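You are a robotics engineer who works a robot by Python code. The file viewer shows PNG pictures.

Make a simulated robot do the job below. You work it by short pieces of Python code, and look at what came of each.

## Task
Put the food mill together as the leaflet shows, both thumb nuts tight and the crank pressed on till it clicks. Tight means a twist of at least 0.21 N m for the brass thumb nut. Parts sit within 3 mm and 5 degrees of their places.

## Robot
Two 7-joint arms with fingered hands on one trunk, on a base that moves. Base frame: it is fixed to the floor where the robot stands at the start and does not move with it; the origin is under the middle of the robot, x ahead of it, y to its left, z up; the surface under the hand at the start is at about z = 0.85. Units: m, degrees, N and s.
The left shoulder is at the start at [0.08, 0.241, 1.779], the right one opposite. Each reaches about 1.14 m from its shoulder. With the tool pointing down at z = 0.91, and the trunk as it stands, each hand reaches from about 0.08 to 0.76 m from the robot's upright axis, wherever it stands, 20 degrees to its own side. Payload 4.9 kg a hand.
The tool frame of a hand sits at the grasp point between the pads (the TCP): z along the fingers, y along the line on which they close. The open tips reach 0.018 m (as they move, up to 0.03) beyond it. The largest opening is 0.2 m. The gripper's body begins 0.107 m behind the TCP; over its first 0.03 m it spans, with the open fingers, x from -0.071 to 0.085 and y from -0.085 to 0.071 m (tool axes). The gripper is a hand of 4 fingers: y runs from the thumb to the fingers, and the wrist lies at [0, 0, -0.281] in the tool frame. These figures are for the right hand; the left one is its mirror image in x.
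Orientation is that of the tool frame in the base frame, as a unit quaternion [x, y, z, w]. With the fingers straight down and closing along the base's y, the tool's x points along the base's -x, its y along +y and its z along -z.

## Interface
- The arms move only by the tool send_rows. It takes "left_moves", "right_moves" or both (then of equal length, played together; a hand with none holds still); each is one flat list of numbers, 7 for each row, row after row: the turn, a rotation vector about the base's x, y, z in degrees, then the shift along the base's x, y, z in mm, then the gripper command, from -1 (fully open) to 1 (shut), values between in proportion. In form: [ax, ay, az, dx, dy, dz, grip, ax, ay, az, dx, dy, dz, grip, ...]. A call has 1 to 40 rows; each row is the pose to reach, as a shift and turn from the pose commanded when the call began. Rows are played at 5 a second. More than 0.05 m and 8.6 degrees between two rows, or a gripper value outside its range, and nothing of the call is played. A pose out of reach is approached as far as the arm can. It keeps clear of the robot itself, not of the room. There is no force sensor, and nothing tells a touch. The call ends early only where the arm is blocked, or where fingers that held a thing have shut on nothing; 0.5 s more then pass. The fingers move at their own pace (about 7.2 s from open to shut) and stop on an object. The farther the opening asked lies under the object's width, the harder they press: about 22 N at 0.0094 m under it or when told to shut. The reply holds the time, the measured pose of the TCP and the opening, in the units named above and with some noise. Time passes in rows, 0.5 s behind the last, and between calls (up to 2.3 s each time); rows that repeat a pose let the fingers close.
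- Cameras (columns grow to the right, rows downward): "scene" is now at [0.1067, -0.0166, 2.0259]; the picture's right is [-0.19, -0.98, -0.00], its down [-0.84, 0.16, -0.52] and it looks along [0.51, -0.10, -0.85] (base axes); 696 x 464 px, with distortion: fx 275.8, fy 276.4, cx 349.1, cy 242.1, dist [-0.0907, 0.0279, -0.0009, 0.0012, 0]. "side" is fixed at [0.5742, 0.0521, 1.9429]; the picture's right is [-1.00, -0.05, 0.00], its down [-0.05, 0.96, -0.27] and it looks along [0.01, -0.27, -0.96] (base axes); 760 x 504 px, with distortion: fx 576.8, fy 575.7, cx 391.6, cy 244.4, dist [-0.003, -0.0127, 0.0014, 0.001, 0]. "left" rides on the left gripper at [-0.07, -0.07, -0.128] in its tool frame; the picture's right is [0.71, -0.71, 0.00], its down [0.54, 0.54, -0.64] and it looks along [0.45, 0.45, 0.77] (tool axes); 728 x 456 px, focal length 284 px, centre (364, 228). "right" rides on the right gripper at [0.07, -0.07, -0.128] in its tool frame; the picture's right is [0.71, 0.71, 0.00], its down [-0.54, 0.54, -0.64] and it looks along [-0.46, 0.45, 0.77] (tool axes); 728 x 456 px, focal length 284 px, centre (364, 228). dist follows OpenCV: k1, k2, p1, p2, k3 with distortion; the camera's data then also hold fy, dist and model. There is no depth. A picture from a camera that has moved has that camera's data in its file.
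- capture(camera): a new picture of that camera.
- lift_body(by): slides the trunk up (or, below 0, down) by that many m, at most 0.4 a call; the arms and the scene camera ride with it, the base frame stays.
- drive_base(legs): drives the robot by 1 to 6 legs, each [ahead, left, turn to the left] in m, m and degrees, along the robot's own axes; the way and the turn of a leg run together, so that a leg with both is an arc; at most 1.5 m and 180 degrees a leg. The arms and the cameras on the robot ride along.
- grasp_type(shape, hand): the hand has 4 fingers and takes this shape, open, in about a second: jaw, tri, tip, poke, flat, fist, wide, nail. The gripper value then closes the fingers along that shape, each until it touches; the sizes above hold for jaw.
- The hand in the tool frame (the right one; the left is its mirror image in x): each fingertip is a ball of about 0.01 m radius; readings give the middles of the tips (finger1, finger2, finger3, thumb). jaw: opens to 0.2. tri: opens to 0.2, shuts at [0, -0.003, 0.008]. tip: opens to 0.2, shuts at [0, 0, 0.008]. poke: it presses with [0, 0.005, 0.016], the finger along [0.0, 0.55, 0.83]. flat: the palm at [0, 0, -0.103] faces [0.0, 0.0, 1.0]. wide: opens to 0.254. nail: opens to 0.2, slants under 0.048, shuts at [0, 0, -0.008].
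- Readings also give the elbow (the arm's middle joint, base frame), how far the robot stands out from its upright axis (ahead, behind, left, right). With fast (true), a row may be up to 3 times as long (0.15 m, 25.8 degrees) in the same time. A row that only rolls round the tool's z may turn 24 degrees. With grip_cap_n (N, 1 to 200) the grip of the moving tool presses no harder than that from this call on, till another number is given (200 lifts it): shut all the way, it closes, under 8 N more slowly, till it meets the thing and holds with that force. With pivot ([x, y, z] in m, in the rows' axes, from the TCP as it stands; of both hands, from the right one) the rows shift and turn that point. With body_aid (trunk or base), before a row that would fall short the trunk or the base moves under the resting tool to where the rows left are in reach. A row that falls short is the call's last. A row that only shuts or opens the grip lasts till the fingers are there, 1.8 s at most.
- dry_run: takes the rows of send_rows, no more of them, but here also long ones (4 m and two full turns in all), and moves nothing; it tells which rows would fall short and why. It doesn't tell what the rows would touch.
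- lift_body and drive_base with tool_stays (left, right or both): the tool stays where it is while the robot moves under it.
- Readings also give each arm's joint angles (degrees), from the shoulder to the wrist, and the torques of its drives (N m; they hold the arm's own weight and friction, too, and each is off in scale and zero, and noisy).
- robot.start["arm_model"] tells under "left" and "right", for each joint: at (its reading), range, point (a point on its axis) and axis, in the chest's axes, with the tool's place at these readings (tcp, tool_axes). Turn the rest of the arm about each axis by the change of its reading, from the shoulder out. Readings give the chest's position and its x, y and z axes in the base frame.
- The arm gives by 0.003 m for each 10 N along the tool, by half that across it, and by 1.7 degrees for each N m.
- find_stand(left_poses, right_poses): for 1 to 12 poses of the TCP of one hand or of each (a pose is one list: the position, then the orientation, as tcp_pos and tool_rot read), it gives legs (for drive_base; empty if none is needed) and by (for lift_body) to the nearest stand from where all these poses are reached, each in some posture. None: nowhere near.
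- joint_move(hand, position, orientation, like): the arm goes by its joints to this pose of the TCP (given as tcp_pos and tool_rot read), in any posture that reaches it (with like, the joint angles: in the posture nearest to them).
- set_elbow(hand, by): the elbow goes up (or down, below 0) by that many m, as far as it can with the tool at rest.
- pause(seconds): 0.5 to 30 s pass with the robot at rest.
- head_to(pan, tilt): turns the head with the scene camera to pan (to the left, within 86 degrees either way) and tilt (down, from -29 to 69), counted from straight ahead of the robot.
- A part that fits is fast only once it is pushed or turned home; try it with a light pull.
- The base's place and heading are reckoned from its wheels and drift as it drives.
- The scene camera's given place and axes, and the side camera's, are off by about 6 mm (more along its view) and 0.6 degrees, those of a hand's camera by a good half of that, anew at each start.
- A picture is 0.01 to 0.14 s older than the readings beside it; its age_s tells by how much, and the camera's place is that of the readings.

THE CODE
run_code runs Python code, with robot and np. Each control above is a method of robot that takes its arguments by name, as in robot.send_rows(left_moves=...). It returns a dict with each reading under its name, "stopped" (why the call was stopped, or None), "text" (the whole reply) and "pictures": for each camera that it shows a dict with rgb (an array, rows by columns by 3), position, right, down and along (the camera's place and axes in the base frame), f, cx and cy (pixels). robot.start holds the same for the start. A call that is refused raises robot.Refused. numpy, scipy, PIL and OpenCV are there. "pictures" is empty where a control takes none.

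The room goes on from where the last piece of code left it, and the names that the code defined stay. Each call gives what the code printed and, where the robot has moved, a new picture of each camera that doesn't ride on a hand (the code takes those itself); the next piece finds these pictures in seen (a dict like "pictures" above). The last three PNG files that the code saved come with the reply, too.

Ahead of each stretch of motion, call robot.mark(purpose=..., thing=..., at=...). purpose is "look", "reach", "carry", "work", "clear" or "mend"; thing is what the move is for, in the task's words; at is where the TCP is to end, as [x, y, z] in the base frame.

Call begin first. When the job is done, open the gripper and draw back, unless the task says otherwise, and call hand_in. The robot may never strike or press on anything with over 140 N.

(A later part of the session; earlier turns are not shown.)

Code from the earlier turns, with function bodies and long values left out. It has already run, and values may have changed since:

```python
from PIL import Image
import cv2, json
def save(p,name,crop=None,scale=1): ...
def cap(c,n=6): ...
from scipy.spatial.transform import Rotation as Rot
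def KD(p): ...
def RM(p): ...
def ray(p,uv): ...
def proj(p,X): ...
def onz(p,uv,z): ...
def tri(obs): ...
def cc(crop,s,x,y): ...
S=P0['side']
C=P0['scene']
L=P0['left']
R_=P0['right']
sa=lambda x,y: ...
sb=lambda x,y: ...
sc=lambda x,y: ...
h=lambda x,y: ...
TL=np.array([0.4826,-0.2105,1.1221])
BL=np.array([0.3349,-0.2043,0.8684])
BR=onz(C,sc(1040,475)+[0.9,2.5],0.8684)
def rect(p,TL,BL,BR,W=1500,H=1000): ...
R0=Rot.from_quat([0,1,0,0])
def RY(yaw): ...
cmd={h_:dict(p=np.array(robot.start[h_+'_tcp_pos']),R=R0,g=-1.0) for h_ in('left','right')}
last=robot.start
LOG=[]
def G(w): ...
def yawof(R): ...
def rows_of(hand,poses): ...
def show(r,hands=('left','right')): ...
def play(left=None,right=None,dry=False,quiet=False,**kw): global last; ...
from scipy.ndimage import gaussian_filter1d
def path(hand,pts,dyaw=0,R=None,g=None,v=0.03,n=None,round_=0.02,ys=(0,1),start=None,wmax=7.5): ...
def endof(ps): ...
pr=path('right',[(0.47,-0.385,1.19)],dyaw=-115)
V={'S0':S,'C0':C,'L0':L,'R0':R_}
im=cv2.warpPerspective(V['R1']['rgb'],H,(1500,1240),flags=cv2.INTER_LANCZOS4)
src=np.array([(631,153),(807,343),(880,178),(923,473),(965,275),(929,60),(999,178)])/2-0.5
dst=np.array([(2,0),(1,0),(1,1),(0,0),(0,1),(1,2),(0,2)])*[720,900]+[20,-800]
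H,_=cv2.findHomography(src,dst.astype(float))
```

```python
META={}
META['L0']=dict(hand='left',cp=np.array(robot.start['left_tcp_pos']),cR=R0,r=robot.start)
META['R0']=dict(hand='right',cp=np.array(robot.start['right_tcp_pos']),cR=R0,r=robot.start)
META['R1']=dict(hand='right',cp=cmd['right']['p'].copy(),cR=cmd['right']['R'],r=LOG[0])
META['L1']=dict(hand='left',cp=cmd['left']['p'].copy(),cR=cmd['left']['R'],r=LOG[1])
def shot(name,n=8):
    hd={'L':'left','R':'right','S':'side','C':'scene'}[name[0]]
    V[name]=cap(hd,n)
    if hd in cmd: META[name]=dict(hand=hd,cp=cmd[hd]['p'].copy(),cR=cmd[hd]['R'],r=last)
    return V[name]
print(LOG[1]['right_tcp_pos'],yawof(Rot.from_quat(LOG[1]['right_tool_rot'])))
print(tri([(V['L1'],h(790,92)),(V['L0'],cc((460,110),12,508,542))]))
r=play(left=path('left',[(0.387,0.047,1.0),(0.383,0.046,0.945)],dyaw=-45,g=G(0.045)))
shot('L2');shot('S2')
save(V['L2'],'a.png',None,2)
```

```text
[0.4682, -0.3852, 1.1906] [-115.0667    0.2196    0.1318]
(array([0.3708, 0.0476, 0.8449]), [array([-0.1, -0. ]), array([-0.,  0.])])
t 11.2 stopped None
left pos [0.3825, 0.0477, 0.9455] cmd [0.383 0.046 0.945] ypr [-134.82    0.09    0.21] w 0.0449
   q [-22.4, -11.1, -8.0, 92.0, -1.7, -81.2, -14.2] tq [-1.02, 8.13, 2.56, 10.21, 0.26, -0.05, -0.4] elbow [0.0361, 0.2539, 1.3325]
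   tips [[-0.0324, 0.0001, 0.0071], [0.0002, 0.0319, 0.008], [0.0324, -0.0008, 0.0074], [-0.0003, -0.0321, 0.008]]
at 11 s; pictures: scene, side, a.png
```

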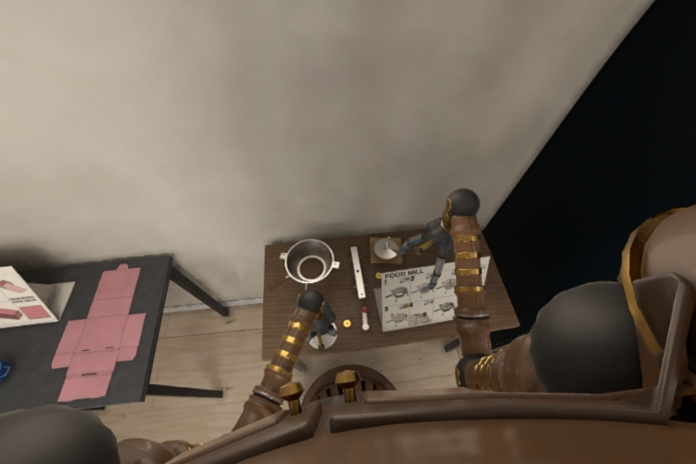

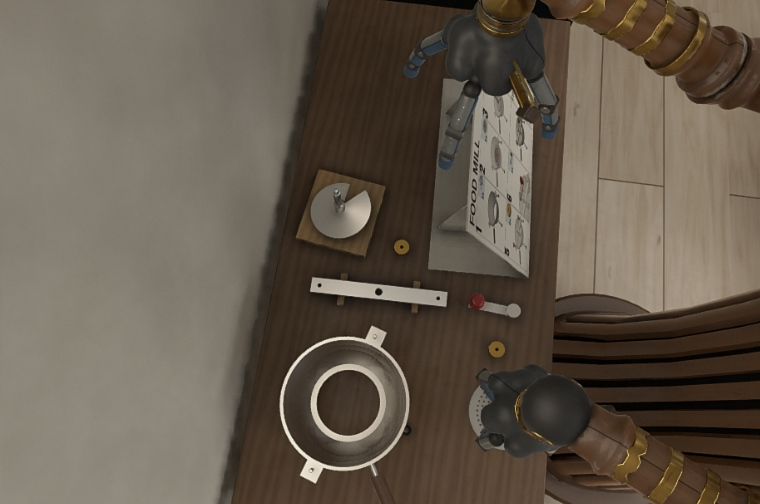

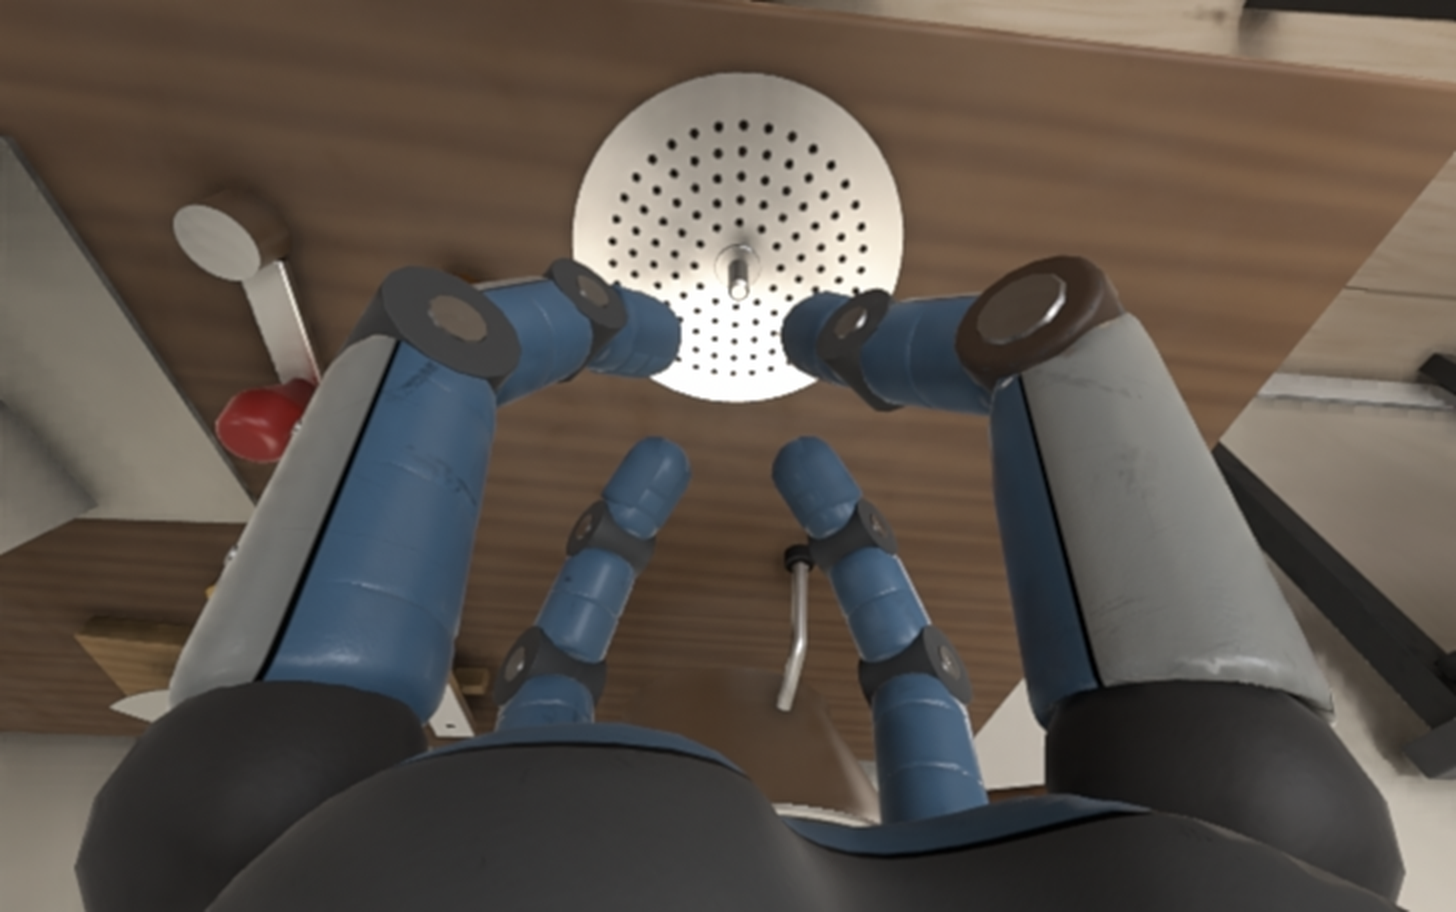

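```python
from scipy.ndimage import map_coordinates
# nominal mounts in the tool frame
MOUNT={}
for hd in('left','right'):
    ts=[];Rs=[]
    for k,m in META.items():
        if m['hand']==hd:
            Rt=Rot.from_quat(m['r'][hd+'_tool_rot']); ts.append(Rt.inv().apply(V[k]['position']-m['r'][hd+'_tcp_pos'])); Rs.append((Rt.inv()*Rot.from_matrix(RM(V[k]).T)).as_quat())
    print(hd,np.array(ts)); MOUNT[hd]=(np.mean(ts,0),Rot.from_quat(Rs).mean())
PAR={}; PRI={}
def addp(n,v,s=None):
    PAR[n]=np.atleast_1d(np.array(v,float)).copy()
    if s is not None: PRI[n]=(PAR[n].copy(),np.ones_like(PAR[n])*s)
d2r=np.pi/180
for c in 'LR': addp('m'+c,np.zeros(6),np.array([.003,.003,.004,.35*d2r,.35*d2r,.35*d2r]))
for c in 'SC': addp('m'+c,np.zeros(6),np.array([.005,.005,.009,.6*d2r,.6*d2r,.6*d2r]))
def rvm(v): return cv2.Rodrigues(np.array(v,float))[0]
def toolpose(n,par=None):
    par=par or PAR; m=META[n]; hd=m['hand']
    if 'p0' not in m:
        m['p0']=np.array(m['r'][hd+'_tcp_pos']); m['R0']=Rot.from_quat(m['r'][hd+'_tool_rot']).as_matrix()
    if 'v'+n not in PAR: addp('v'+n,np.zeros(6),np.array([.0004]*3+[.08*d2r]*3))
    e=par.get('v'+n,PAR['v'+n]); return m['p0']+e[:3], rvm(e[3:])@m['R0']
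MM={k:(v[0],v[1].as_matrix()) for k,v in MOUNT.items()}
def campose(n,par=None):
    par=par or PAR; e=par['m'+n[0]]
    if n[0] in 'LR':
        p,R=toolpose(n,par); t,Rm=MM[META[n]['hand']]; o=p+R@t; Rc=R@Rm
    else:
        v=V['S0'] if n[0]=='S' else V[n]
        if 'Rc' not in v: v['Rc']=RM(v).T
        o=v['position'];Rc=v['Rc']
    return o+Rc@e[:3], Rc@rvm(e[3:])
def cam(n):
    o,Rc=campose(n); p=dict(V[n]); p.update(position=o,right=Rc[:,0],down=Rc[:,1],along=Rc[:,2]); return p
def norm_uv(n,uv):
    K,D=KD(V[n]); x=cv2.undistortPoints(np.array(uv,float).reshape(-1,1,2),K,D).reshape(-1,2); return np.c_[x,np.ones(len(x))]
OBS={}  # key -> (view, fn(par,o,Rc)->residuals, params used)
def ob_pt(view,name,uv,s=0.5,fn=None,uses=None):
    x=norm_uv(view,uv)[0]; f=V[view]['f']; fn=fn or (lambda par:par[name])
    def res(par,o,Rc):
        Y=Rc.T@(fn(par)-o); return (Y[:2]/Y[2]-x[:2])*f/s
    OBS[(view,name)]=(view,res,uses or [name])
def ob_circ(view,name,uv,fn,uses,s=0.3,sb_=0.25):
    """fn(par)->(cx,cy,z,r) of a level circle; edge bias soaked up with prior sb_"""
    x=norm_uv(view,uv); f=V[view]['f']; N=len(x); se=s*np.sqrt(max(N/12,1))
    def res(par,o,Rc):
        cx,cy,z,rad=fn(par)
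        def F(x):
            d=x@Rc.T; X=o+d*((z-o[2])/d[:,2])[:,None]; return np.hypot(X[:,0]-cx,X[:,1]-cy)-rad
        f0=F(x); gx=F(x+[1/f,0,0])-f0; gy=F(x+[0,1/f,0])-f0
        e=f0/np.hypot(gx,gy); b=e.sum()/se**2/(N/se**2+1/sb_**2)
        return np.r_[(e-b)/se,b/sb_]
    OBS[(view,name)]=(view,res,uses)
def solve(keys=None,free=None,verbose=True,thr=1.5):
    keys=list(keys or OBS)
    views=sorted({OBS[k][0] for k in keys if OBS[k][0]})
    for v in views: campose(v)
    names=free or sorted({u for k in keys for u in OBS[k][2]}|{'m'+v[0] for v in views}|{'v'+v for v in views if v[0] in 'LR'})
    idx=np.cumsum([0]+[len(PAR[n]) for n in names])
    def unpack(x):
        par=dict(PAR); par.update({n:x[idx[i]:idx[i+1]] for i,n in enumerate(names)}); return par
    pn=[n for n in names if n in PRI]
    def blocks(x):
        par=unpack(x); cp={v:campose(v,par) for v in views}; cp[None]=(None,None)
        return [np.atleast_1d(OBS[k][1](par,*cp[OBS[k][0]])) for k in keys]+[(par[n]-PRI[n][0])/PRI[n][1] for n in pn]
    x=np.concatenate([PAR[n] for n in names])
    dep=[set(OBS[k][2])|({'m'+OBS[k][0][0],'v'+OBS[k][0]} if OBS[k][0] else set()) for k in keys]
    for it in range(15):
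        B=blocks(x); off=np.cumsum([0]+[len(b) for b in B]); r0=np.concatenate(B); J=np.zeros((len(r0),len(x)))
        for i,n in enumerate(names):
            ks=[j for j in range(len(keys)) if n in dep[j]]; vs={OBS[keys[j]][0] for j in ks}-{None}
            for c in range(idx[i],idx[i+1]):
                x2=x.copy();x2[c]+=1e-6;par=unpack(x2);cp={v:campose(v,par) for v in vs};cp[None]=(None,None)
                for j in ks: J[off[j]:off[j+1],c]=(OBS[keys[j]][1](par,*cp[OBS[keys[j]][0]])-B[j])/1e-6
                if n in PRI: J[off[len(keys)+pn.index(n)]+c-idx[i],c]=1/PRI[n][1][c-idx[i]]
        w=1/np.sqrt(1+(r0/2.5)**2); w[off[len(keys)]:]=1
        Hh=J.T@(J*w[:,None])+np.eye(len(x))*10; dx=-np.linalg.solve(Hh,J.T@(w*r0)); x=x+dx
        if np.abs(dx).max()<5e-6: break
    PAR.update({n:v.copy() for n,v in unpack(x).items() if n in names}); sd=np.sqrt(np.diag(np.linalg.inv(Hh)))
    SD.update({n:sd[idx[i]:idx[i+1]] for i,n in enumerate(names)})
    if verbose:
        B=blocks(x); print('rms',np.sqrt(np.mean(np.concatenate(B)**2)).round(2),'it',it)
        for k,b in zip(keys+pn,B):
            if np.sqrt(np.mean(b**2))>thr: print('  high',k,np.round(b,1) if len(b)<7 else np.sqrt(np.mean(b**2)).round(1))
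SD={}
def pp(*ns):
    for n in ns: print(n,PAR[n],'+-',np.round(SD.get(n,np.zeros(1))*1000,1))
def pts(name,obs,s=0.6):
    if name not in PAR: addp(name,tri([(cam(v),uv) for v,uv in obs.items()])[0])
    for v,uv in obs.items(): ob_pt(v,name,uv,s)
pts('nutN',{'S0':sb(1185,246),'C0':sc(385,518),'R0':cc((370,110),5,703,344)})
pts('nutF',{'S0':sa(658,485),'C0':cc((370,250),10,88,258),'R0':cc((220,130),7,999,331)})
pts('brC',{'S0':sa(543,709),'C0':sc(439,256),'R0':cc((220,130),7,1129,634),'L1':h(226,144)})
pts('brF',{'S0':sa(248,677),'C0':sc(420,149),'R0':cc((220,130),7,839,827),'L1':h(160,273),'L2':h(450,726)})
pts('brN',{'S0':sa(841,741),'C0':sc(459,372),'L0':h(1203,2)},1)
pts('brFc1',{'S0':sa(210,635),'R0':cc((220,130),7,767,828),'L1':h(127,274)})
pts('brFc2',{'S0':sa(201,709),'R0':cc((220,130),7,834,881),'L2':h(474,738)})
pts('brNc2',{'S0':sa(883,784),'L0':h(1232,12)})
pts('hub',{'S0':sa(1220,803),'C0':sc(478,537),'R0':cc((370,110),5,693,149),'L2':h(216,242)})
pts('lugR1',{'S0':sb(560,128),'R0':cc((370,110),5,213,881)})
pts('lugR2',{'S0':sb(636,164),'R0':cc((370,110),5,293,861)})
pts('lugL1',{'S1':sb(199,877),'L0':cc((300,0),5,93,385)})
pts('lugL2',{'S1':sb(279,919),'L0':cc((300,0),5,149,503)})
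pts('lfTL',{'S0':sa(986,403),'C0':sc(559,266),'R0':cc((370,110),5,447,797)},1)
pts('lfBL',{'S0':sa(1294,640),'C0':sc(565,561),'R0':h(1007,180),'L0':h(1334,138)},1.5)
pts('blk1',{'S0':sa(246,97),'R0':cc((220,130),7,87,374),'R1':h(1017,302)})
pts('blk2',{'S0':sa(578,183),'R0':cc((220,130),7,505,94),'R1':h(900,208),'L2':h(75,635)},0.8)
pts('blk3',{'S0':sa(477,524),'R0':cc((220,130),7,869,543),'L1':h(76,86)},0.8)
pts('bladeHi',{'S0':sa(479,201),'R0':cc((220,130),7,454,314),'R1':h(968,212),'L2':h(110,708)},0.7)
pts('bladeLo',{'S0':sa(400,171),'R0':cc((220,130),7,328,290),'R1':h(976,242)})
pts('disc',{'S0':sb(1222,564),'C0':sc(258,568),'L0':cc((460,110),12,511,539),'L1':h(790,92),'L2':h(738,263)})
del OBS[('L2','bladeHi')]
solve()
pp(*[n for n in PAR if n[0]!='v'])
```

```text
left [[-0.0695 -0.0692 -0.1282]
 [-0.0713 -0.069  -0.1272]
 [-0.0707 -0.0699 -0.1285]]
right [[ 0.0687 -0.07   -0.1299]
 [ 0.0695 -0.07   -0.129 ]]
rms 1.32 it 11
  high ('S0', 'brNc2') [ -1.7 -16.9]
  high ('S0', 'blk3') [-0.9  2.1]
mL [ 0.0021  0.0024  0.0033 -0.0027 -0.007   0.0029] +- [1.3 1.9 2.2 3.2 3.  2.5]
mR [ 0.0035  0.0007 -0.0007  0.0009  0.0081  0.0056] +- [1.8 2.2 2.2 4.1 3.6 3. ]
mS [-0.002  -0.0022  0.0042 -0.0034  0.0004  0.0044] +- [3.9 4.2 2.9 3.8 3.7 2.9]
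mC [-0.0004  0.0032  0.0004 -0.0151  0.005   0.0124] +- [4.5 4.5 6.1 3.9 3.8 5.7]
nutN [ 0.3891 -0.0607  0.8669] +- [1.1 1.1 3.3]
nutF [ 0.5715 -0.248   0.8659] +- [1.2 1.  3.5]
brC [ 0.6112 -0.1574  0.8715] +- [1.1 0.9 3.1]
brF [ 0.7229 -0.1653  0.8725] +- [1.4 0.9 3.2]
brN [ 0.4983 -0.1478  0.8716] +- [1.8 1.9 5.4]
brFc1 [ 0.7388 -0.1804  0.8721] +- [1.5 1.  3.3]
brFc2 [ 0.7398 -0.1517  0.874 ] +- [1.5 1.  3.2]
brNc2 [ 0.4872 -0.1501  0.8904] +- [1.7 2.1 5.2]
hub [ 0.358  -0.1327  0.8706] +- [0.8 0.9 2.7]
lugR1 [ 0.6162 -0.0785  0.9852] +- [1.2 1.2 3.1]
lugR2 [ 0.59   -0.0674  0.9853] +- [1.2 1.1 3. ]
lugL1 [0.7139 0.1566 0.9965] +- [0.9 1.8 8. ]
lugL2 [0.6883 0.1673 0.997 ] +- [1.  1.7 6.8]
lfTL [ 0.4762 -0.2086  1.1169] +- [1.3 1.5 2.8]
lfBL [ 0.3257 -0.1992  0.8545] +- [1.6 1.6 3.9]
blk1 [ 0.7431 -0.4039  0.8652] +- [2.  1.3 4. ]
blk2 [ 0.6079 -0.3716  0.8669] +- [1.2 1.  3.2]
blk3 [ 0.642  -0.2268  0.8644] +- [1.4 1.1 3.2]
bladeHi [ 0.6458 -0.3522  0.8937] +- [1.6 1.  3.9]
bladeLo [ 0.6791 -0.3734  0.8661] +- [1.7 1.1 3.9]
disc [0.3734 0.0516 0.8514] +- [0.8 0.7 3.2]
at 11 s; pictures: none, as the robot has not moved
```

```python
p=robot.capture(camera='right')['pictures']['right']; print({k:v for k,v in p.items() if k!='rgb'}); print({k:v for k,v in V['R1'].items() if k!='rgb'})
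for r in [robot.start]+LOG: print(r['right_tcp_pos'],r['right_tool_rot'],r['chest position'],r['chest axes'][2],r['robot x, y, heading'],r['trunk travel left (down, up)'],r['right_joint angles'],r['right_joint torques'])
for k in('C0','C1'): print(V[k]['position'],V[k]['along'])
print(seen['scene']['position'],seen['scene']['along'])
for hd in MM: print(MM[hd])
def overlay(n,curves=(),points=(),crop=None,s=4,name=None,gain=1):
    p=cam(n); im=V[n]['rgb']; crop=[int(c) for c in (crop or (0,0,im.shape[1],im.shape[0]))]
    if gain!=1: im=(255*(im/255.)**(1/gain)).astype(np.uint8)
    im=np.array(Image.fromarray(im).crop(crop).resize((int((crop[2]-crop[0])*s),int((crop[3]-crop[1])*s)),Image.LANCZOS))
    cols=[(0,255,0),(255,0,255),(0,255,255),(255,60,60),(255,255,0),(80,120,255)]
    for i,c in enumerate(curves):
        for u in (np.atleast_2d(proj(p,c))+0.5-crop[:2])*s-0.5:
            if abs(u).max()<5000: cv2.circle(im,(int(u[0]*16),int(u[1]*16)),18,cols[i%6],-1,cv2.LINE_AA,4)
    for X in points:
        u=(proj(p,X)+0.5-crop[:2])*s-0.5
        if abs(u).max()<5000: cv2.drawMarker(im,(int(round(u[0])),int(round(u[1]))),(255,0,0),cv2.MARKER_CROSS,14,1)
    if name: save(im,name)
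    return im
def circ(cx,cy,z,r,n=60,a0=0,a1=360):
    a=np.radians(np.linspace(a0,a1,n,endpoint=False)); return np.c_[cx+r*np.cos(a),cy+r*np.sin(a),np.full(n,z)]
def sphere_sil(o,c,r,n=30):
    d=c-o;D=np.linalg.norm(d);d=d/D;a=np.cross(d,[0,0,1.]);a/=np.linalg.norm(a);b=np.cross(d,a);t=np.linspace(0,2*np.pi,n,endpoint=False)
    return c-d*r*r/D+r*np.sqrt(1-r*r/D/D)*(np.outer(np.cos(t),a)+np.outer(np.sin(t),b))
OBS.pop(('S0','brNc2'));OBS.pop(('L0','brNc2'));solve()
p,Rt=toolpose('L2');o,_=campose('L2')
overlay('L2',[sphere_sil(o,p+Rt@t,0.01) for t in np.array([[.0322,0,.0077],[-.0322,0,.0077],[0,.0322,.0077],[0,-.0322,.0077]])],[PAR['disc']],(280,100,460,270),7,'a.png');
```

```text
{'position': array([ 0.4347, -0.2928,  1.3197]), 'right': array([ 0.9403,  0.3406, -0.0046]), 'down': array([ 0.2643, -0.7211,  0.6404]), 'along': array([ 0.2148, -0.6033, -0.768 ]), 'f': 284.4, 'cx': 364.0, 'cy': 228.0, 'age_s': 0.042}
{'position': array([ 0.4348, -0.293 ,  1.3197]), 'right': array([ 0.9406,  0.3396, -0.0053]), 'down': array([ 0.2638, -0.7205,  0.6412]), 'along': array([ 0.2139, -0.6045, -0.7673]), 'f': 284.4, 'cx': 364.0, 'cy': 228.0, 'age_s': 0.039}
[0.4655, -0.3588, 1.1759] [0.0, 1.0, 0.001, 0.0] [0.0077, -0.0031, 1.7781] [0.0033, -0.0014, 1.0] [0.0009, 0.0036, 0.2] [-0.797, 0.043] [-82.1, -39.5, 68.5, 118.5, 36.8, -99.3, -63.8] [0.17, -13.22, 8.9, 10.81, 0.0, -0.05, -0.04]
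[0.4682, -0.3856, 1.1906] [0.844, 0.536, -0.001, -0.001] [0.0061, -0.0022, 1.78] [0.0033, -0.0009, 1.0] [0.0009, 0.0036, 0.2] [-0.797, 0.043] [-58.1, -9.8, 71.8, 118.5, 10.2, -115.1, 16.0] [0.48, 0.04, 2.66, 12.74, 0.11, -0.01, -0.12]
[0.4682, -0.3852, 1.1906] [0.844, 0.537, -0.001, -0.002] [0.0036, -0.0003, 1.7782] [0.0021, -0.0009, 1.0] [0.0009, 0.0036, 0.2] [-0.797, 0.043] [-58.4, -9.4, 72.2, 118.3, 9.9, -115.2, 15.6] [0.53, -0.41, 2.43, 12.64, 0.03, -0.05, -0.08]
[0.4683, -0.3852, 1.1905] [0.844, 0.537, -0.001, -0.002] [0.0035, -0.0004, 1.7782] [0.002, -0.0009, 1.0] [0.0009, 0.0036, 0.2] [-0.797, 0.043] [-58.4, -9.3, 72.3, 118.2, 9.8, -115.2, 15.6] [0.41, -0.25, 2.56, 12.62, 0.07, -0.1, -0.05]
[ 0.1067 -0.0166  2.0259] [ 0.51   -0.0993 -0.8544]
[ 0.1044 -0.0156  2.0261] [ 0.511  -0.0997 -0.8538]
[ 0.1042 -0.0156  2.0261] [ 0.5111 -0.0997 -0.8537]
(array([-0.0705, -0.0693, -0.128 ]), array([[ 0.7066,  0.5427,  0.4541],
       [-0.7076,  0.5407,  0.4548],
       [ 0.0013, -0.6427,  0.7661]]))
(array([ 0.0691, -0.07  , -0.1294]), array([[ 0.7072, -0.5411, -0.4551],
       [ 0.7071,  0.5432,  0.4527],
       [ 0.0023, -0.642 ,  0.7667]]))
rms 0.37 it 3
  high ('S0', 'blk3') [-0.9  2. ]
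at 11 s; pictures: a.png
```

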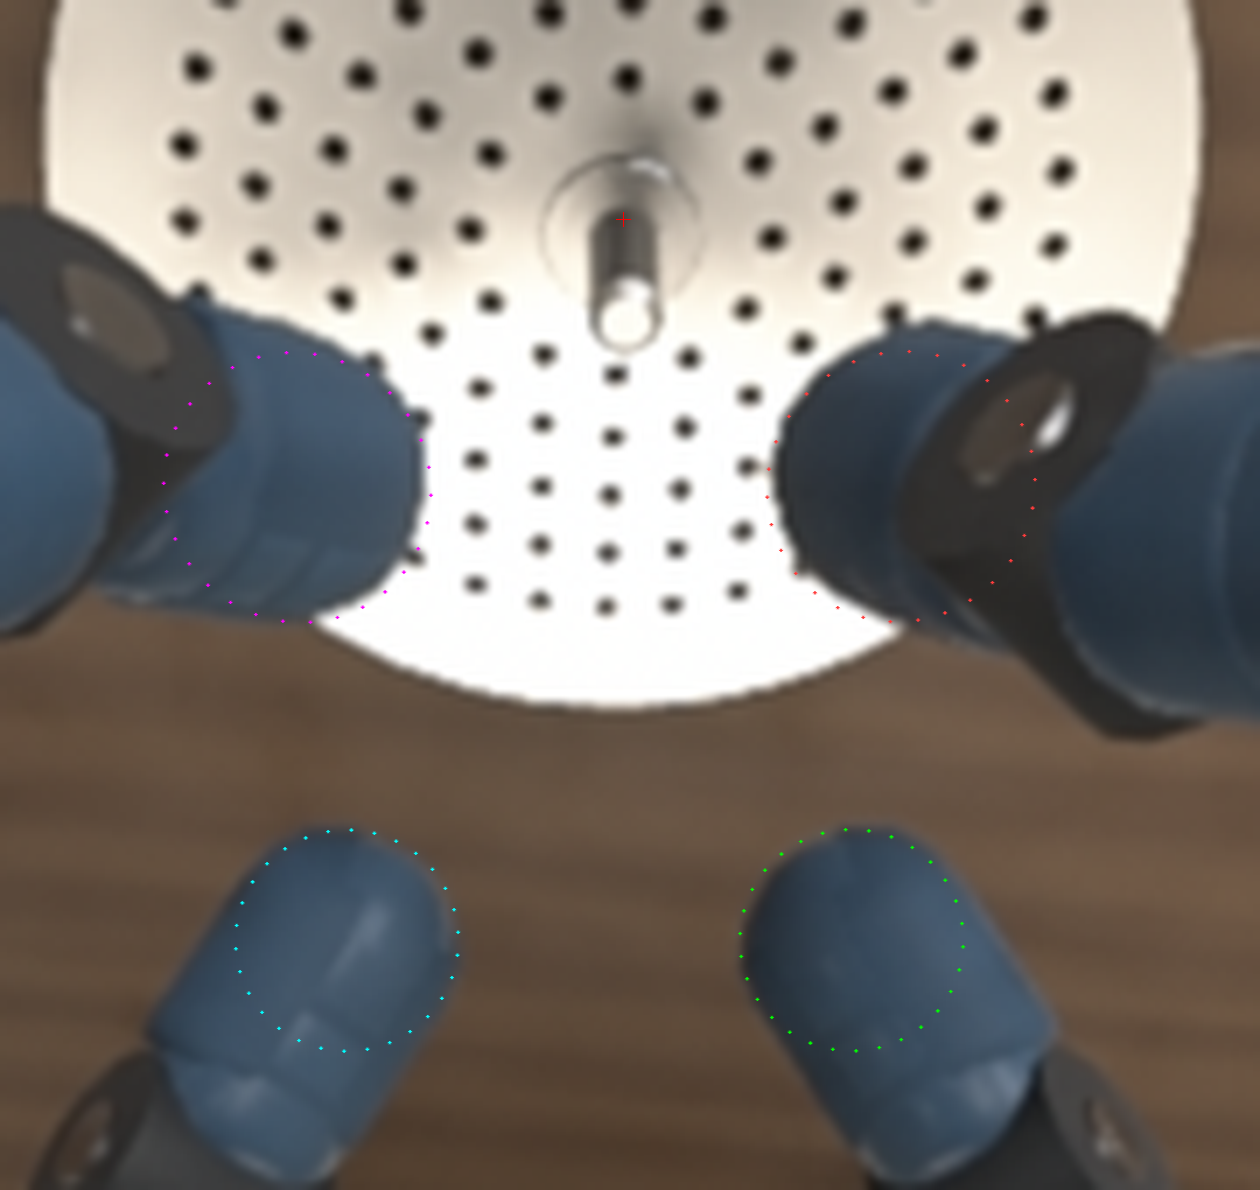

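```python
from scipy.ndimage import gaussian_filter,minimum_filter,gaussian_laplace
def gray(n): return V[n]['rgb'].astype(float).mean(2)
def blobs(n,c,z,rmin,rmax,sig=1.0,th=0.035):
    g=np.log(gray(n)+20); Lp=gaussian_laplace(g,sig)*sig**2; m=(Lp==-minimum_filter(-Lp,3))&(Lp>th); p=cam(n)
    uv=proj(p,circ(c[0],c[1],z,rmax)); out=[]; bg=gaussian_filter(gray(n),2.5); rgb=V[n]['rgb'].astype(float); blue=gaussian_filter(rgb[...,2]-rgb[...,0],2)
    for y,x in zip(*np.nonzero(m)):
        if not(max(uv[:,0].min(),2)<x<min(uv[:,0].max(),g.shape[1]-3) and max(uv[:,1].min(),2)<y<min(uv[:,1].max(),g.shape[0]-3)): continue
        if bg[y,x]<85 or blue[y,x]>2: continue
        dx=0.5*(Lp[y,x-1]-Lp[y,x+1])/(Lp[y,x-1]-2*Lp[y,x]+Lp[y,x+1]);dy=0.5*(Lp[y-1,x]-Lp[y+1,x])/(Lp[y-1,x]-2*Lp[y,x]+Lp[y+1,x])
        X=onz(p,(x+dx,y+dy),z); rr=np.hypot(*(X[:2]-c[:2]))
        if rmin<rr<rmax: out.append((x+dx,y+dy,rr,np.degrees(np.arctan2(X[1]-c[1],X[0]-c[0]))))
    return np.array(out)
B=blobs('L2',PAR['disc'],PAR['disc'][2],0.012,0.053,1.2)
for lo,hi in[(.012,.02),(.02,.028),(.028,.036),(.036,.044),(.044,.053)]:
    b=B[(B[:,2]>lo)&(B[:,2]<hi)]; print(len(b),b[:,2].mean().round(5),b[:,2].std().round(5),np.sort(b[:,3]).round(0))
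def edges(n,X,Xout,k=3,sign=0,th=6,mask=None,color=False):
    """subpixel edges near the projected points X, searched toward Xout; sign +1: brighter toward Xout"""
    p=cam(n);a=np.atleast_2d(proj(p,X));b=np.atleast_2d(proj(p,Xout)); t=np.gradient(a,axis=0); nn=np.c_[t[:,1],-t[:,0]]; nn/=np.linalg.norm(nn,axis=1)[:,None]; nn*=np.sign(((b-a)*nn).sum(1))[:,None]
    rgb=V[n]['rgb'].astype(float); g=(rgb[...,0]-rgb[...,2]) if color else rgb.mean(2); s=np.arange(-k-1,k+1.01,0.1); out=[]
    Q=a[:,None,:]+s[None,:,None]*nn[:,None,:]; PR=map_coordinates(g,[Q[...,1],Q[...,0]],order=3,mode='nearest')
    for u,w,pr in zip(a,nn,PR):
        if not(3<u[0]<g.shape[1]-4 and 3<u[1]<g.shape[0]-4): continue
        if mask is not None and mask[int(round(u[1])),int(round(u[0]))]: continue
        d=gaussian_filter1d(pr,5,order=1,mode='nearest')*10; d=np.abs(d) if sign==0 else d*sign
        i=10+np.argmax(d[10:-10])
        if d[i]>th and 10<i<len(s)-11: out.append(u+w*s[i])
    return np.array(out).reshape(-1,2)
def handmask(n,polys):
    m=np.zeros(V[n]['rgb'].shape[:2],np.uint8)
    for q in polys: cv2.fillPoly(m,[(np.array(q)/2).astype(np.int32)],1)
    return cv2.dilate(m,np.ones((7,7)))>0
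for nm,v,uv in[('rim',"S1",[sb(430,181),sb(97,520),sb(747,520),sb(420,857)]),('ring',"S1",[sb(442,351),sb(285,515),sb(601,515),sb(440,679)])]:
    for z in(0.92,0.99): 
        X=np.array([onz(cam(v),u,z) for u in uv]); print(nm,z,X.mean(0),np.linalg.norm(X-X.mean(0),axis=1))
for z in (0.90,0.91,0.92): print(z,[onz(cam('L1'),u,z) for u in (h(412,400),h(572,440),h(520,483))])
```

```text
12 0.0172 0.00117 [-149. -117.  -86.  -57.  -30.   -2.   26.   54.   83.  113.  145.  179.]
18 0.02527 0.00118 [-160. -139. -118.  -98.  -78.  -59.  -39.  -21.   -2.   17.   36.   55.   75.   95.  115.  136.  157.  178.]
20 0.03311 0.00117 [-166. -150. -135. -119. -104.  -89.  -74.  -31.  -16.   -2.   13.   27.   71.   86.  100.  116.  131.  147.  163.  178.]
23 0.04091 0.00139 [-169. -157. -144. -132. -120. -107.  -95.  -83.  -25.  -13.   -2.   10.   21.   33.   80.   92.  104.  116.  129.  141.  153.  166.  178.]
28 0.04921 0.00116 [-171. -161. -151. -140. -130. -120. -110. -100.  -90.  -80.  -31.  -21.  -11.   -2.    8.   18.   28.   76.   86.   96.  106.  117.  127.  137.  147.  158.
  168.  178.]
rim 0.92 [0.6571 0.0472 0.92  ] [0.1131 0.1113 0.1103 0.1094]
rim 0.99 [0.6515 0.0474 0.99  ] [0.1053 0.1036 0.1027 0.1019]
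ring 0.92 [0.6508 0.0467 0.92  ] [0.0544 0.0535 0.0542 0.0536]
ring 0.99 [0.6457 0.047  0.99  ] [0.0506 0.0498 0.0505 0.0499]
0.9 [array([ 0.6765, -0.0061,  0.9   ]), array([0.6277, 0.0934, 0.9   ]), array([0.6924, 0.0894, 0.9   ])]
0.91 [array([ 0.6669, -0.0062,  0.91  ]), array([0.6196, 0.0903, 0.91  ]), array([0.6823, 0.0864, 0.91  ])]
0.92 [array([ 0.6573, -0.0062,  0.92  ]), array([0.6115, 0.0872, 0.92  ]), array([0.6723, 0.0835, 0.92  ])]
at 11 s; pictures: none, as the robot has not moved
```

```python
for k in [k for k in OBS if k[1]=='disc']: del OBS[k]
addp('disc',[0.3751,0.0516,0.8514]); addp('dgeo',[0.0172,0.008,np.radians(-2),0.064]) # r0, dr, phase, R
def holes(par,c=None):
    c=par['disc'] if c is None else c; r0,dr,ph,_=par['dgeo']; 
    return np.c_[c[0]+(r0+dr*HI)*np.cos(HA+ph),c[1]+(r0+dr*HI)*np.sin(HA+ph),np.full(len(HI),c[2])]
HI=np.concatenate([np.full(12+6*i,i) for i in range(5)]); HA=np.concatenate([np.arange(12+6*i)*2*np.pi/(12+6*i) for i in range(5)])
def ob_holes(n,sig,fn=holes,uses=('disc','dgeo'),tol=2.0):
    Hh=fn(PAR); c=Hh.mean(0); B=blobs(n,c,c[2],0.012,0.054,sig); uv=proj(cam(n),Hh); sh=np.zeros(2)
    for _ in range(4):
        D=np.linalg.norm(B[:,None,:2]-uv[None]-sh,axis=2); j=D.argmin(1); ok=D.min(1)<(tol if _<2 else 0.9); sh=np.median(B[ok,:2]-uv[j[ok]],0)
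    j=j[ok]; x=norm_uv(n,B[ok,:2]); f=V[n]['f']; s=0.15*np.sqrt(max(len(j)/10,1)); print(n,'holes',len(j),sh)
    def res(par,o,Rc):
        Y=(fn(par)[j]-o)@Rc; return ((Y[:,:2]/Y[:,2:]-x[:,:2])*f/s).ravel()
    OBS[(n,'holes')]=(n,res,list(uses))
def fitcirc(n,name,fn,uses,sign,k=3,mask=None,a0=0,a1=360,N=90,th=6,s=0.25,sb_=0.25,color=False):
    c=fn(PAR); e=edges(n,circ(*c,N,a0,a1),circ(c[0],c[1],c[2],c[3]+.001,N,a0,a1),k,sign,th,mask,color)
    if len(e)>4: ob_circ(n,name,e,fn,uses,s,sb_)
    else: OBS.pop((n,name),None)
    return len(e)
MK={}
MK['L1']=handmask('L1',[[(110,912),(115,740),(160,310),(205,195),(410,160),(580,220),(580,300),(385,350),(425,750),(520,590),(590,485),(630,520),(560,730),(560,912)]])
MK['L2']=handmask('L2',[[(170,700),(390,270),(560,258),(690,320),(660,380),(500,410),(440,720)],[(780,330),(820,288),(1070,255),(1330,700),(1040,720),(990,420),(810,385)]])
MK['R0']=handmask('R0',[[(885,560),(940,550),(985,730),(900,720)],[(690,720),(800,700),(980,730),(980,912),(600,912)]])
addp('bowl',[0.652,0.046,0.988]); addp('bgeo',[0.1035,0.098,0.054,0.065,0.07]) # rim out, rim in, ledge in, ledge out, depth
fr_o=lambda p,b='bowl':(*p[b],p['bgeo'][0]); fr_i=lambda p,b='bowl':(*p[b],p['bgeo'][1])
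fl_i=lambda p,b='bowl':(p[b][0],p[b][1],p[b][2]-p['bgeo'][4],p['bgeo'][2]); fl_o=lambda p,b='bowl':(p[b][0],p[b][1],p[b][2]-p['bgeo'][4],p['bgeo'][3])
fd=lambda p:(*p['disc'],p['dgeo'][3])
addp('tipg',[0.010,0.0077],[0.0005,0.0002])
def ob_tips(n,rad,k=3,fingers=(0,1,2,3)):
    p,Rt=toolpose(n);o,_=campose(n); xs=[]
    for i,dv in enumerate(np.array([[1,0,0],[0,1,0],[-1,0,0],[0,-1,0.]])):
        if i not in fingers: continue
        c=p+Rt@(dv*rad+[0,0,.0077]); A=sphere_sil(o,c,0.01,48);Bq=sphere_sil(o,c,0.011,48)
        lean=np.radians(np.interp(rad,[0.01,0.065,0.11],[35,25,-10])); ax=Rt@(np.array([0,0,1.])*np.cos(lean)-dv*np.sin(lean))
        sc_=(A-c)@ax; j=(np.argmax(sc_)+np.arange(-9,10))%48
        e=edges(n,A[j],Bq[j],k,1,3,color=True)
        if len(e)>5: xs.append((dv,norm_uv(n,e)))
    t,Rm=MM[META[n]['hand']]; f=V[n]['f']; addp('tr'+n,[rad],0.0003)
    def res(par,o,Rc):
        e=par['m'+n[0]]; oo=t+Rm@e[:3]; RR=Rm@rvm(e[3:]); out=[]
        for dv,x in xs:
            c=dv*par['tr'+n][0]+[0,0,par['tipg'][1]]-oo; d=x@RR.T; d/=np.linalg.norm(d,axis=1)[:,None]
            out.append((np.linalg.norm(np.cross(d,c),axis=1)-par['tipg'][0])/0.0007)
        return np.concatenate(out)
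    OBS[(n,'tips')]=(n,res,['tipg','tr'+n])
for it in range(2):
    for n,sg in(('L2',1.2),('L1',1.0),('L0',0.8),('S0',0.8)): ob_holes(n,sg)
    for n in('L2','L1','L0','S0','C0'): fitcirc(n,'drim',fd,['disc','dgeo'],-1,mask=MK.get(n),s=0.5)
    for n in('S1','L0','L1','C0','R0'):
        print(n,fitcirc(n,'rimo',fr_o,['bowl','bgeo'],-1,4-2*it,MK.get(n),th=12),fitcirc(n,'rimi',fr_i,['bowl','bgeo'],1,4-2*it,MK.get(n),th=12))
    for n,a in(('S1',(0,360)),('L0',(0,360)),('L1',(-80,90)),('C0',(-90,90))):
        print(n,fitcirc(n,'ledi',fl_i,['bowl','bgeo'],1,4-2*it,MK.get(n),*a),fitcirc(n,'ledo',fl_o,['bowl','bgeo'],-1,4-2*it,MK.get(n),*a))
    for n,rad in(('L0',.11),('L1',.0642),('L2',.0322),('R0',.1093),('R1',.1093)): ob_tips(n,rad)
    solve()
pp('mL','mR','mS','mC','disc','dgeo','bowl','bgeo','tipg','vL0','vL1','vL2','vR0','vR1')
for n in META:
    o,Rc=campose(n); Rg=RM(V[n]).T; print(n,'offset to given camera',Rg.T@(o-V[n]['position']),Rot.from_matrix(Rg.T@Rc).as_rotvec(degrees=True))
cs=[circ(*f(PAR)) for f in(fr_o,fr_i,fl_i,fl_o,fd)]+[holes(PAR)]
overlay('L0',cs,[],(300,0,580,200),5,'a.png');overlay('L1',cs,[],(170,0,470,320),4,'b.png');
d=PAR['disc']
overlay('L2',[circ(d[0],d[1],d[2]+.002,.009,30),circ(d[0],d[1],d[2]+.002,.0035,16),circ(d[0],d[1],d[2]+.022,.0035,16),circ(*fd(PAR))],[],(330,100,410,170),14,'c.png');
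```

```text
L2 holes 99 [-1.0241 -1.3769]
L1 holes 109 [ 1.3522 -1.9843]
L0 holes 119 [0.8075 0.5645]
S0 holes 120 [ 1.3391 -0.3661]
S1 86 90
L0 49 54
L1 21 27
C0 85 86
R0 45 46
S1 90 90
L0 62 42
L1 14 4
C0 90 90
rms 0.66 it 5
  high ('S0', 'blk3') [-1.1  2.1]
  high ('R0', 'rimo') 1.7
  high ('R0', 'rimi') 1.5
  high ('L0', 'ledo') 3.4
  high trL1 [1.8]
  high trL2 [2.3]
L2 holes 99 [-0.0117 -0.0072]
L1 holes 109 [0.0327 0.0082]
L0 holes 119 [-0.0109 -0.0202]
S0 holes 120 [0.0049 0.0023]
S1 84 90
L0 49 54
L1 21 27
C0 84 81
R0 46 47
S1 90 90
L0 61 37
L1 90 79
C0 90 90
rms 0.38 it 3
  high ('S0', 'blk3') [-1.  2.]
  high trL1 [1.6]
  high trL2 [2.8]
mL [ 0.0007  0.0019  0.0049 -0.0008 -0.0029  0.0033] +- [0.2 0.3 0.4 1.1 1.  0.8]
mR [0.0048 0.0003 0.0015 0.0029 0.0084 0.0043] +- [0.3 0.3 0.4 1.2 1.2 0.8]
mS [-0.0009  0.0056  0.0089  0.0018 -0.0001  0.0036] +- [1.8 1.8 1.1 1.7 1.7 1.1]
mC [-0.0012  0.0063  0.0051 -0.0139  0.0054  0.0146] +- [3.6 3.8 2.8 3.2 3.  2.4]
disc [0.3742 0.0513 0.8511] +- [0.3 0.3 0.6]
dgeo [ 0.017   0.008  -0.0311  0.0639] +- [0.1 0.  1.2 0.2]
bowl [0.6518 0.0463 0.9845] +- [0.3 0.3 0.5]
bgeo [0.1034 0.0972 0.0544 0.0647 0.0796] +- [0.2 0.2 0.2 0.2 0.4]
tipg [0.0103 0.0077] +- [0.1 0.2]
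vL0 [ 0.0002 -0.0004  0.0002 -0.0003 -0.0001 -0.    ] +- [0.4 0.3 0.4 1.2 1.1 0.9]
vL1 [ 0.0005 -0.0007 -0.0004  0.0002 -0.0026  0.0004] +- [0.3 0.3 0.3 1.  1.1 0.8]
vL2 [-0.0007  0.0006 -0.0001  0.0005 -0.      0.0005] +- [0.3 0.3 0.3 1.3 1.2 1. ]
vR0 [-0.      0.0002  0.0003  0.0016 -0.0023  0.0002] +- [0.4 0.4 0.4 1.2 1.2 1. ]
vR1 [ 0.      0.0002 -0.      0.0009 -0.      0.0008] +- [0.4 0.4 0.4 1.3 1.3 1.3]
L0 offset to given camera [0.0002 0.0009 0.0042] [ 0.0127 -0.1526  0.2089]
R0 offset to given camera [ 0.0053 -0.0004  0.0016] [-0.0197  0.443   0.1851]
R1 offset to given camera [0.0045 0.0008 0.0012] [0.2509 0.5458 0.2579]
L1 offset to given camera [0.0009 0.002  0.0047] [-0.1342 -0.1312  0.2132]
L2 offset to given camera [0.0009 0.0014 0.0052] [-0.1112 -0.238   0.0692]
at 11 s; pictures: a.png, b.png, c.png
```

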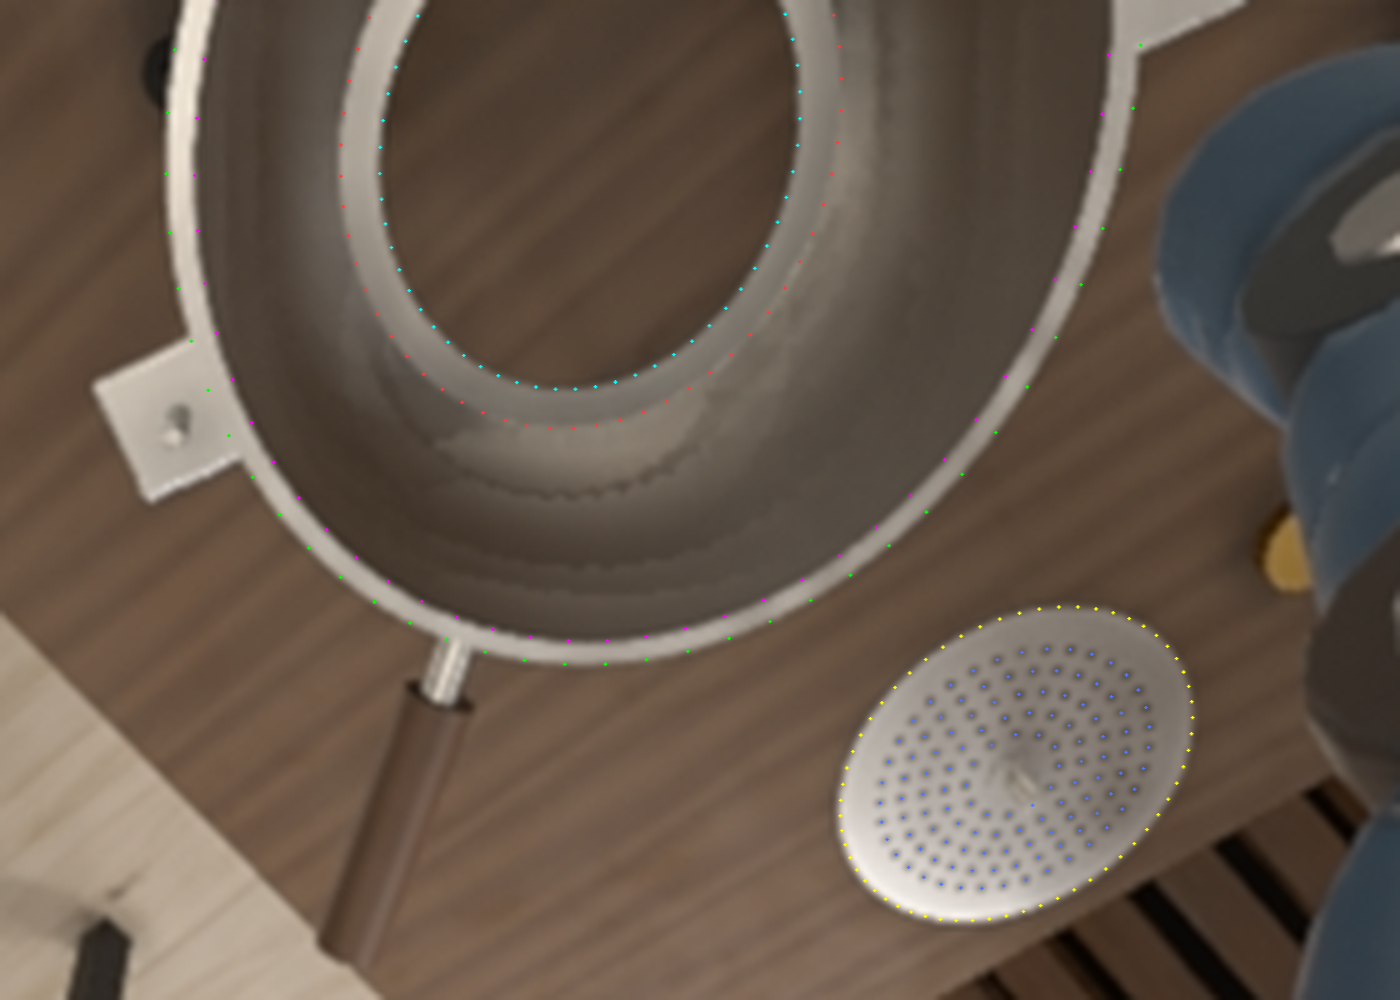

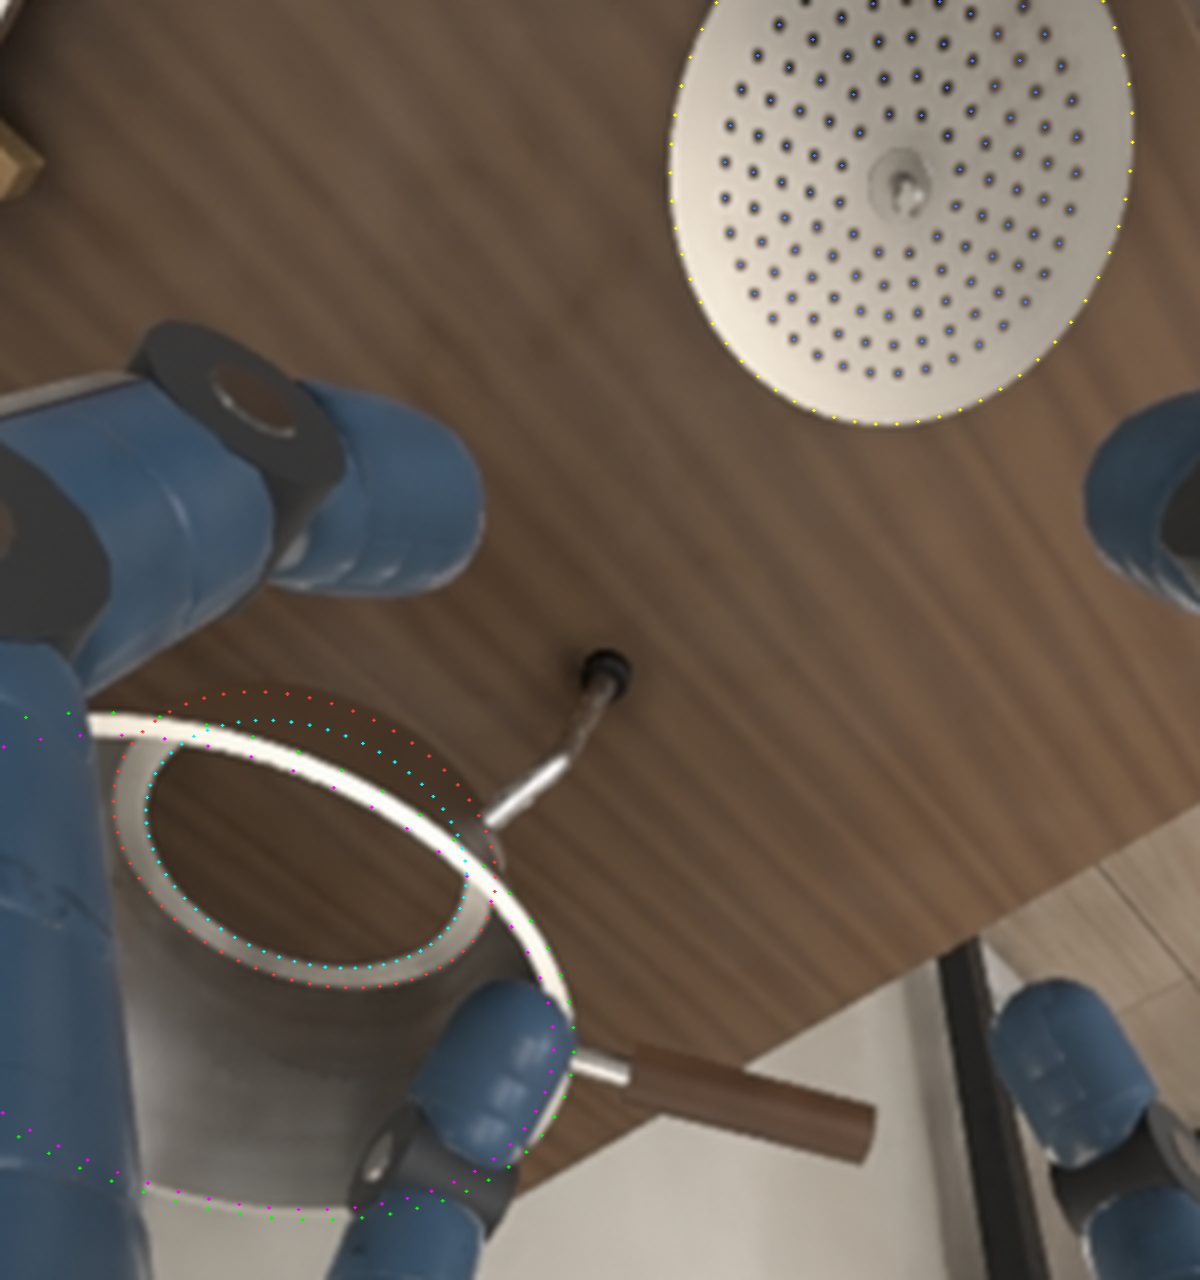

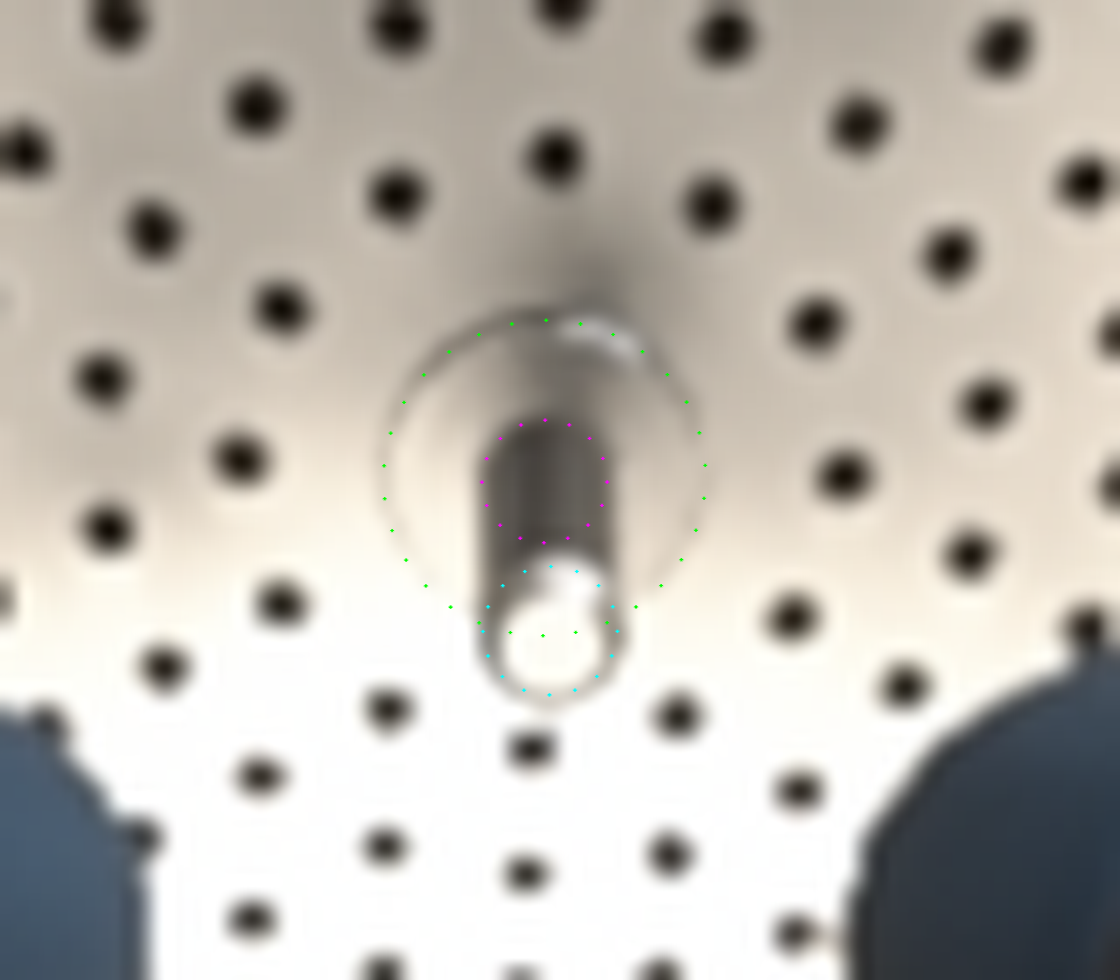

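```python
def hold(ps,n,g=None):
    p,R,g0=ps[-1]; return ps+[(p,R,g0 if g is None else g)]*n
def here(hd): c=cmd[hd]; return [(c['p'].copy(),c['R'],c['g'])]
robot.mark(purpose='reach',thing='sieve disc',at=[0.3745,0.0505,0.874])
ps=path('left',[(0.3745,0.0503,0.905),(0.3745,0.0503,0.874)],g=G(0.02),v=0.015,round_=0.008)
r=play(left=hold(ps,2,1.0),grip_cap_n=14)
shot('L3'); save(V['L3'],'a.png',None,2)
print(r['text'])
```

```text
t 13.8 stopped None
left pos [0.3743, 0.0526, 0.8731] cmd [0.3745 0.0503 0.874 ] ypr [-134.72    0.13    0.32] w 0.02
   q [-22.3, -8.9, -8.3, 79.4, -1.5, -70.7, -13.8] tq [-1.24, 9.47, 1.71, 9.96, 0.26, -0.1, -0.45] elbow [0.0502, 0.2476, 1.3307]
   tips [[-0.0111, -0.0006, 0.0045], [-0.0009, 0.0093, 0.0026], [0.0114, 0.0004, 0.0034], [-0.0004, -0.0131, 0.0034]]
clock: 13.8
left_tcp_pos: [0.3743, 0.0526, 0.8731]
left_tool_rot: [0.923, 0.385, 0.0, -0.003]
left_width: 0.02
left_shape: jaw
left_fingertips: [[-0.0111, -0.0006, 0.0045], [-0.0009, 0.0093, 0.0026], [0.0114, 0.0004, 0.0034], [-0.0004, -0.0131, 0.0034]]
left_joint angles: [-22.3, -8.9, -8.3, 79.4, -1.5, -70.7, -13.8]
left_joint torques: [-1.24, 9.47, 1.71, 9.96, 0.26, -0.1, -0.45]
left_elbow: [0.0502, 0.2476, 1.3307]
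right_tcp_pos: [0.4683, -0.3851, 1.1905]
right_tool_rot: [0.844, 0.537, -0.001, -0.002]
right_width: 0.2
right_shape: jaw
right_fingertips: [[0.1087, 0.0002, 0.0084], [0.0003, 0.1084, 0.0087], [-0.1094, -0.0003, 0.0082], [0.0001, -0.11, 0.0077]]
right_joint angles: [-58.4, -9.3, 72.3, 118.2, 9.8, -115.2, 15.6]
right_joint torques: [0.33, -0.03, 2.43, 12.43, 0.04, -0.07, -0.05]
right_elbow: [0.0804, -0.3128, 1.3361]
left joints allow a turn about the tool's z of: [160.0, -190.0]
trunk travel left (down, up): [-0.797, 0.043]
robot x, y, heading: [0.0009, 0.0036, 0.2]
stands out: [0.582, 0.3, 0.341, 0.498]
chest position: [0.0035, -0.0003, 1.7782]
chest axes: [[1.0, 0.0, -0.002], [0.0, 1.0, 0.0009], [0.002, -0.0009, 1.0]]
head pan, tilt: [-11.1, 58.5]
at 14 s; pictures: scene, side, a.png
```

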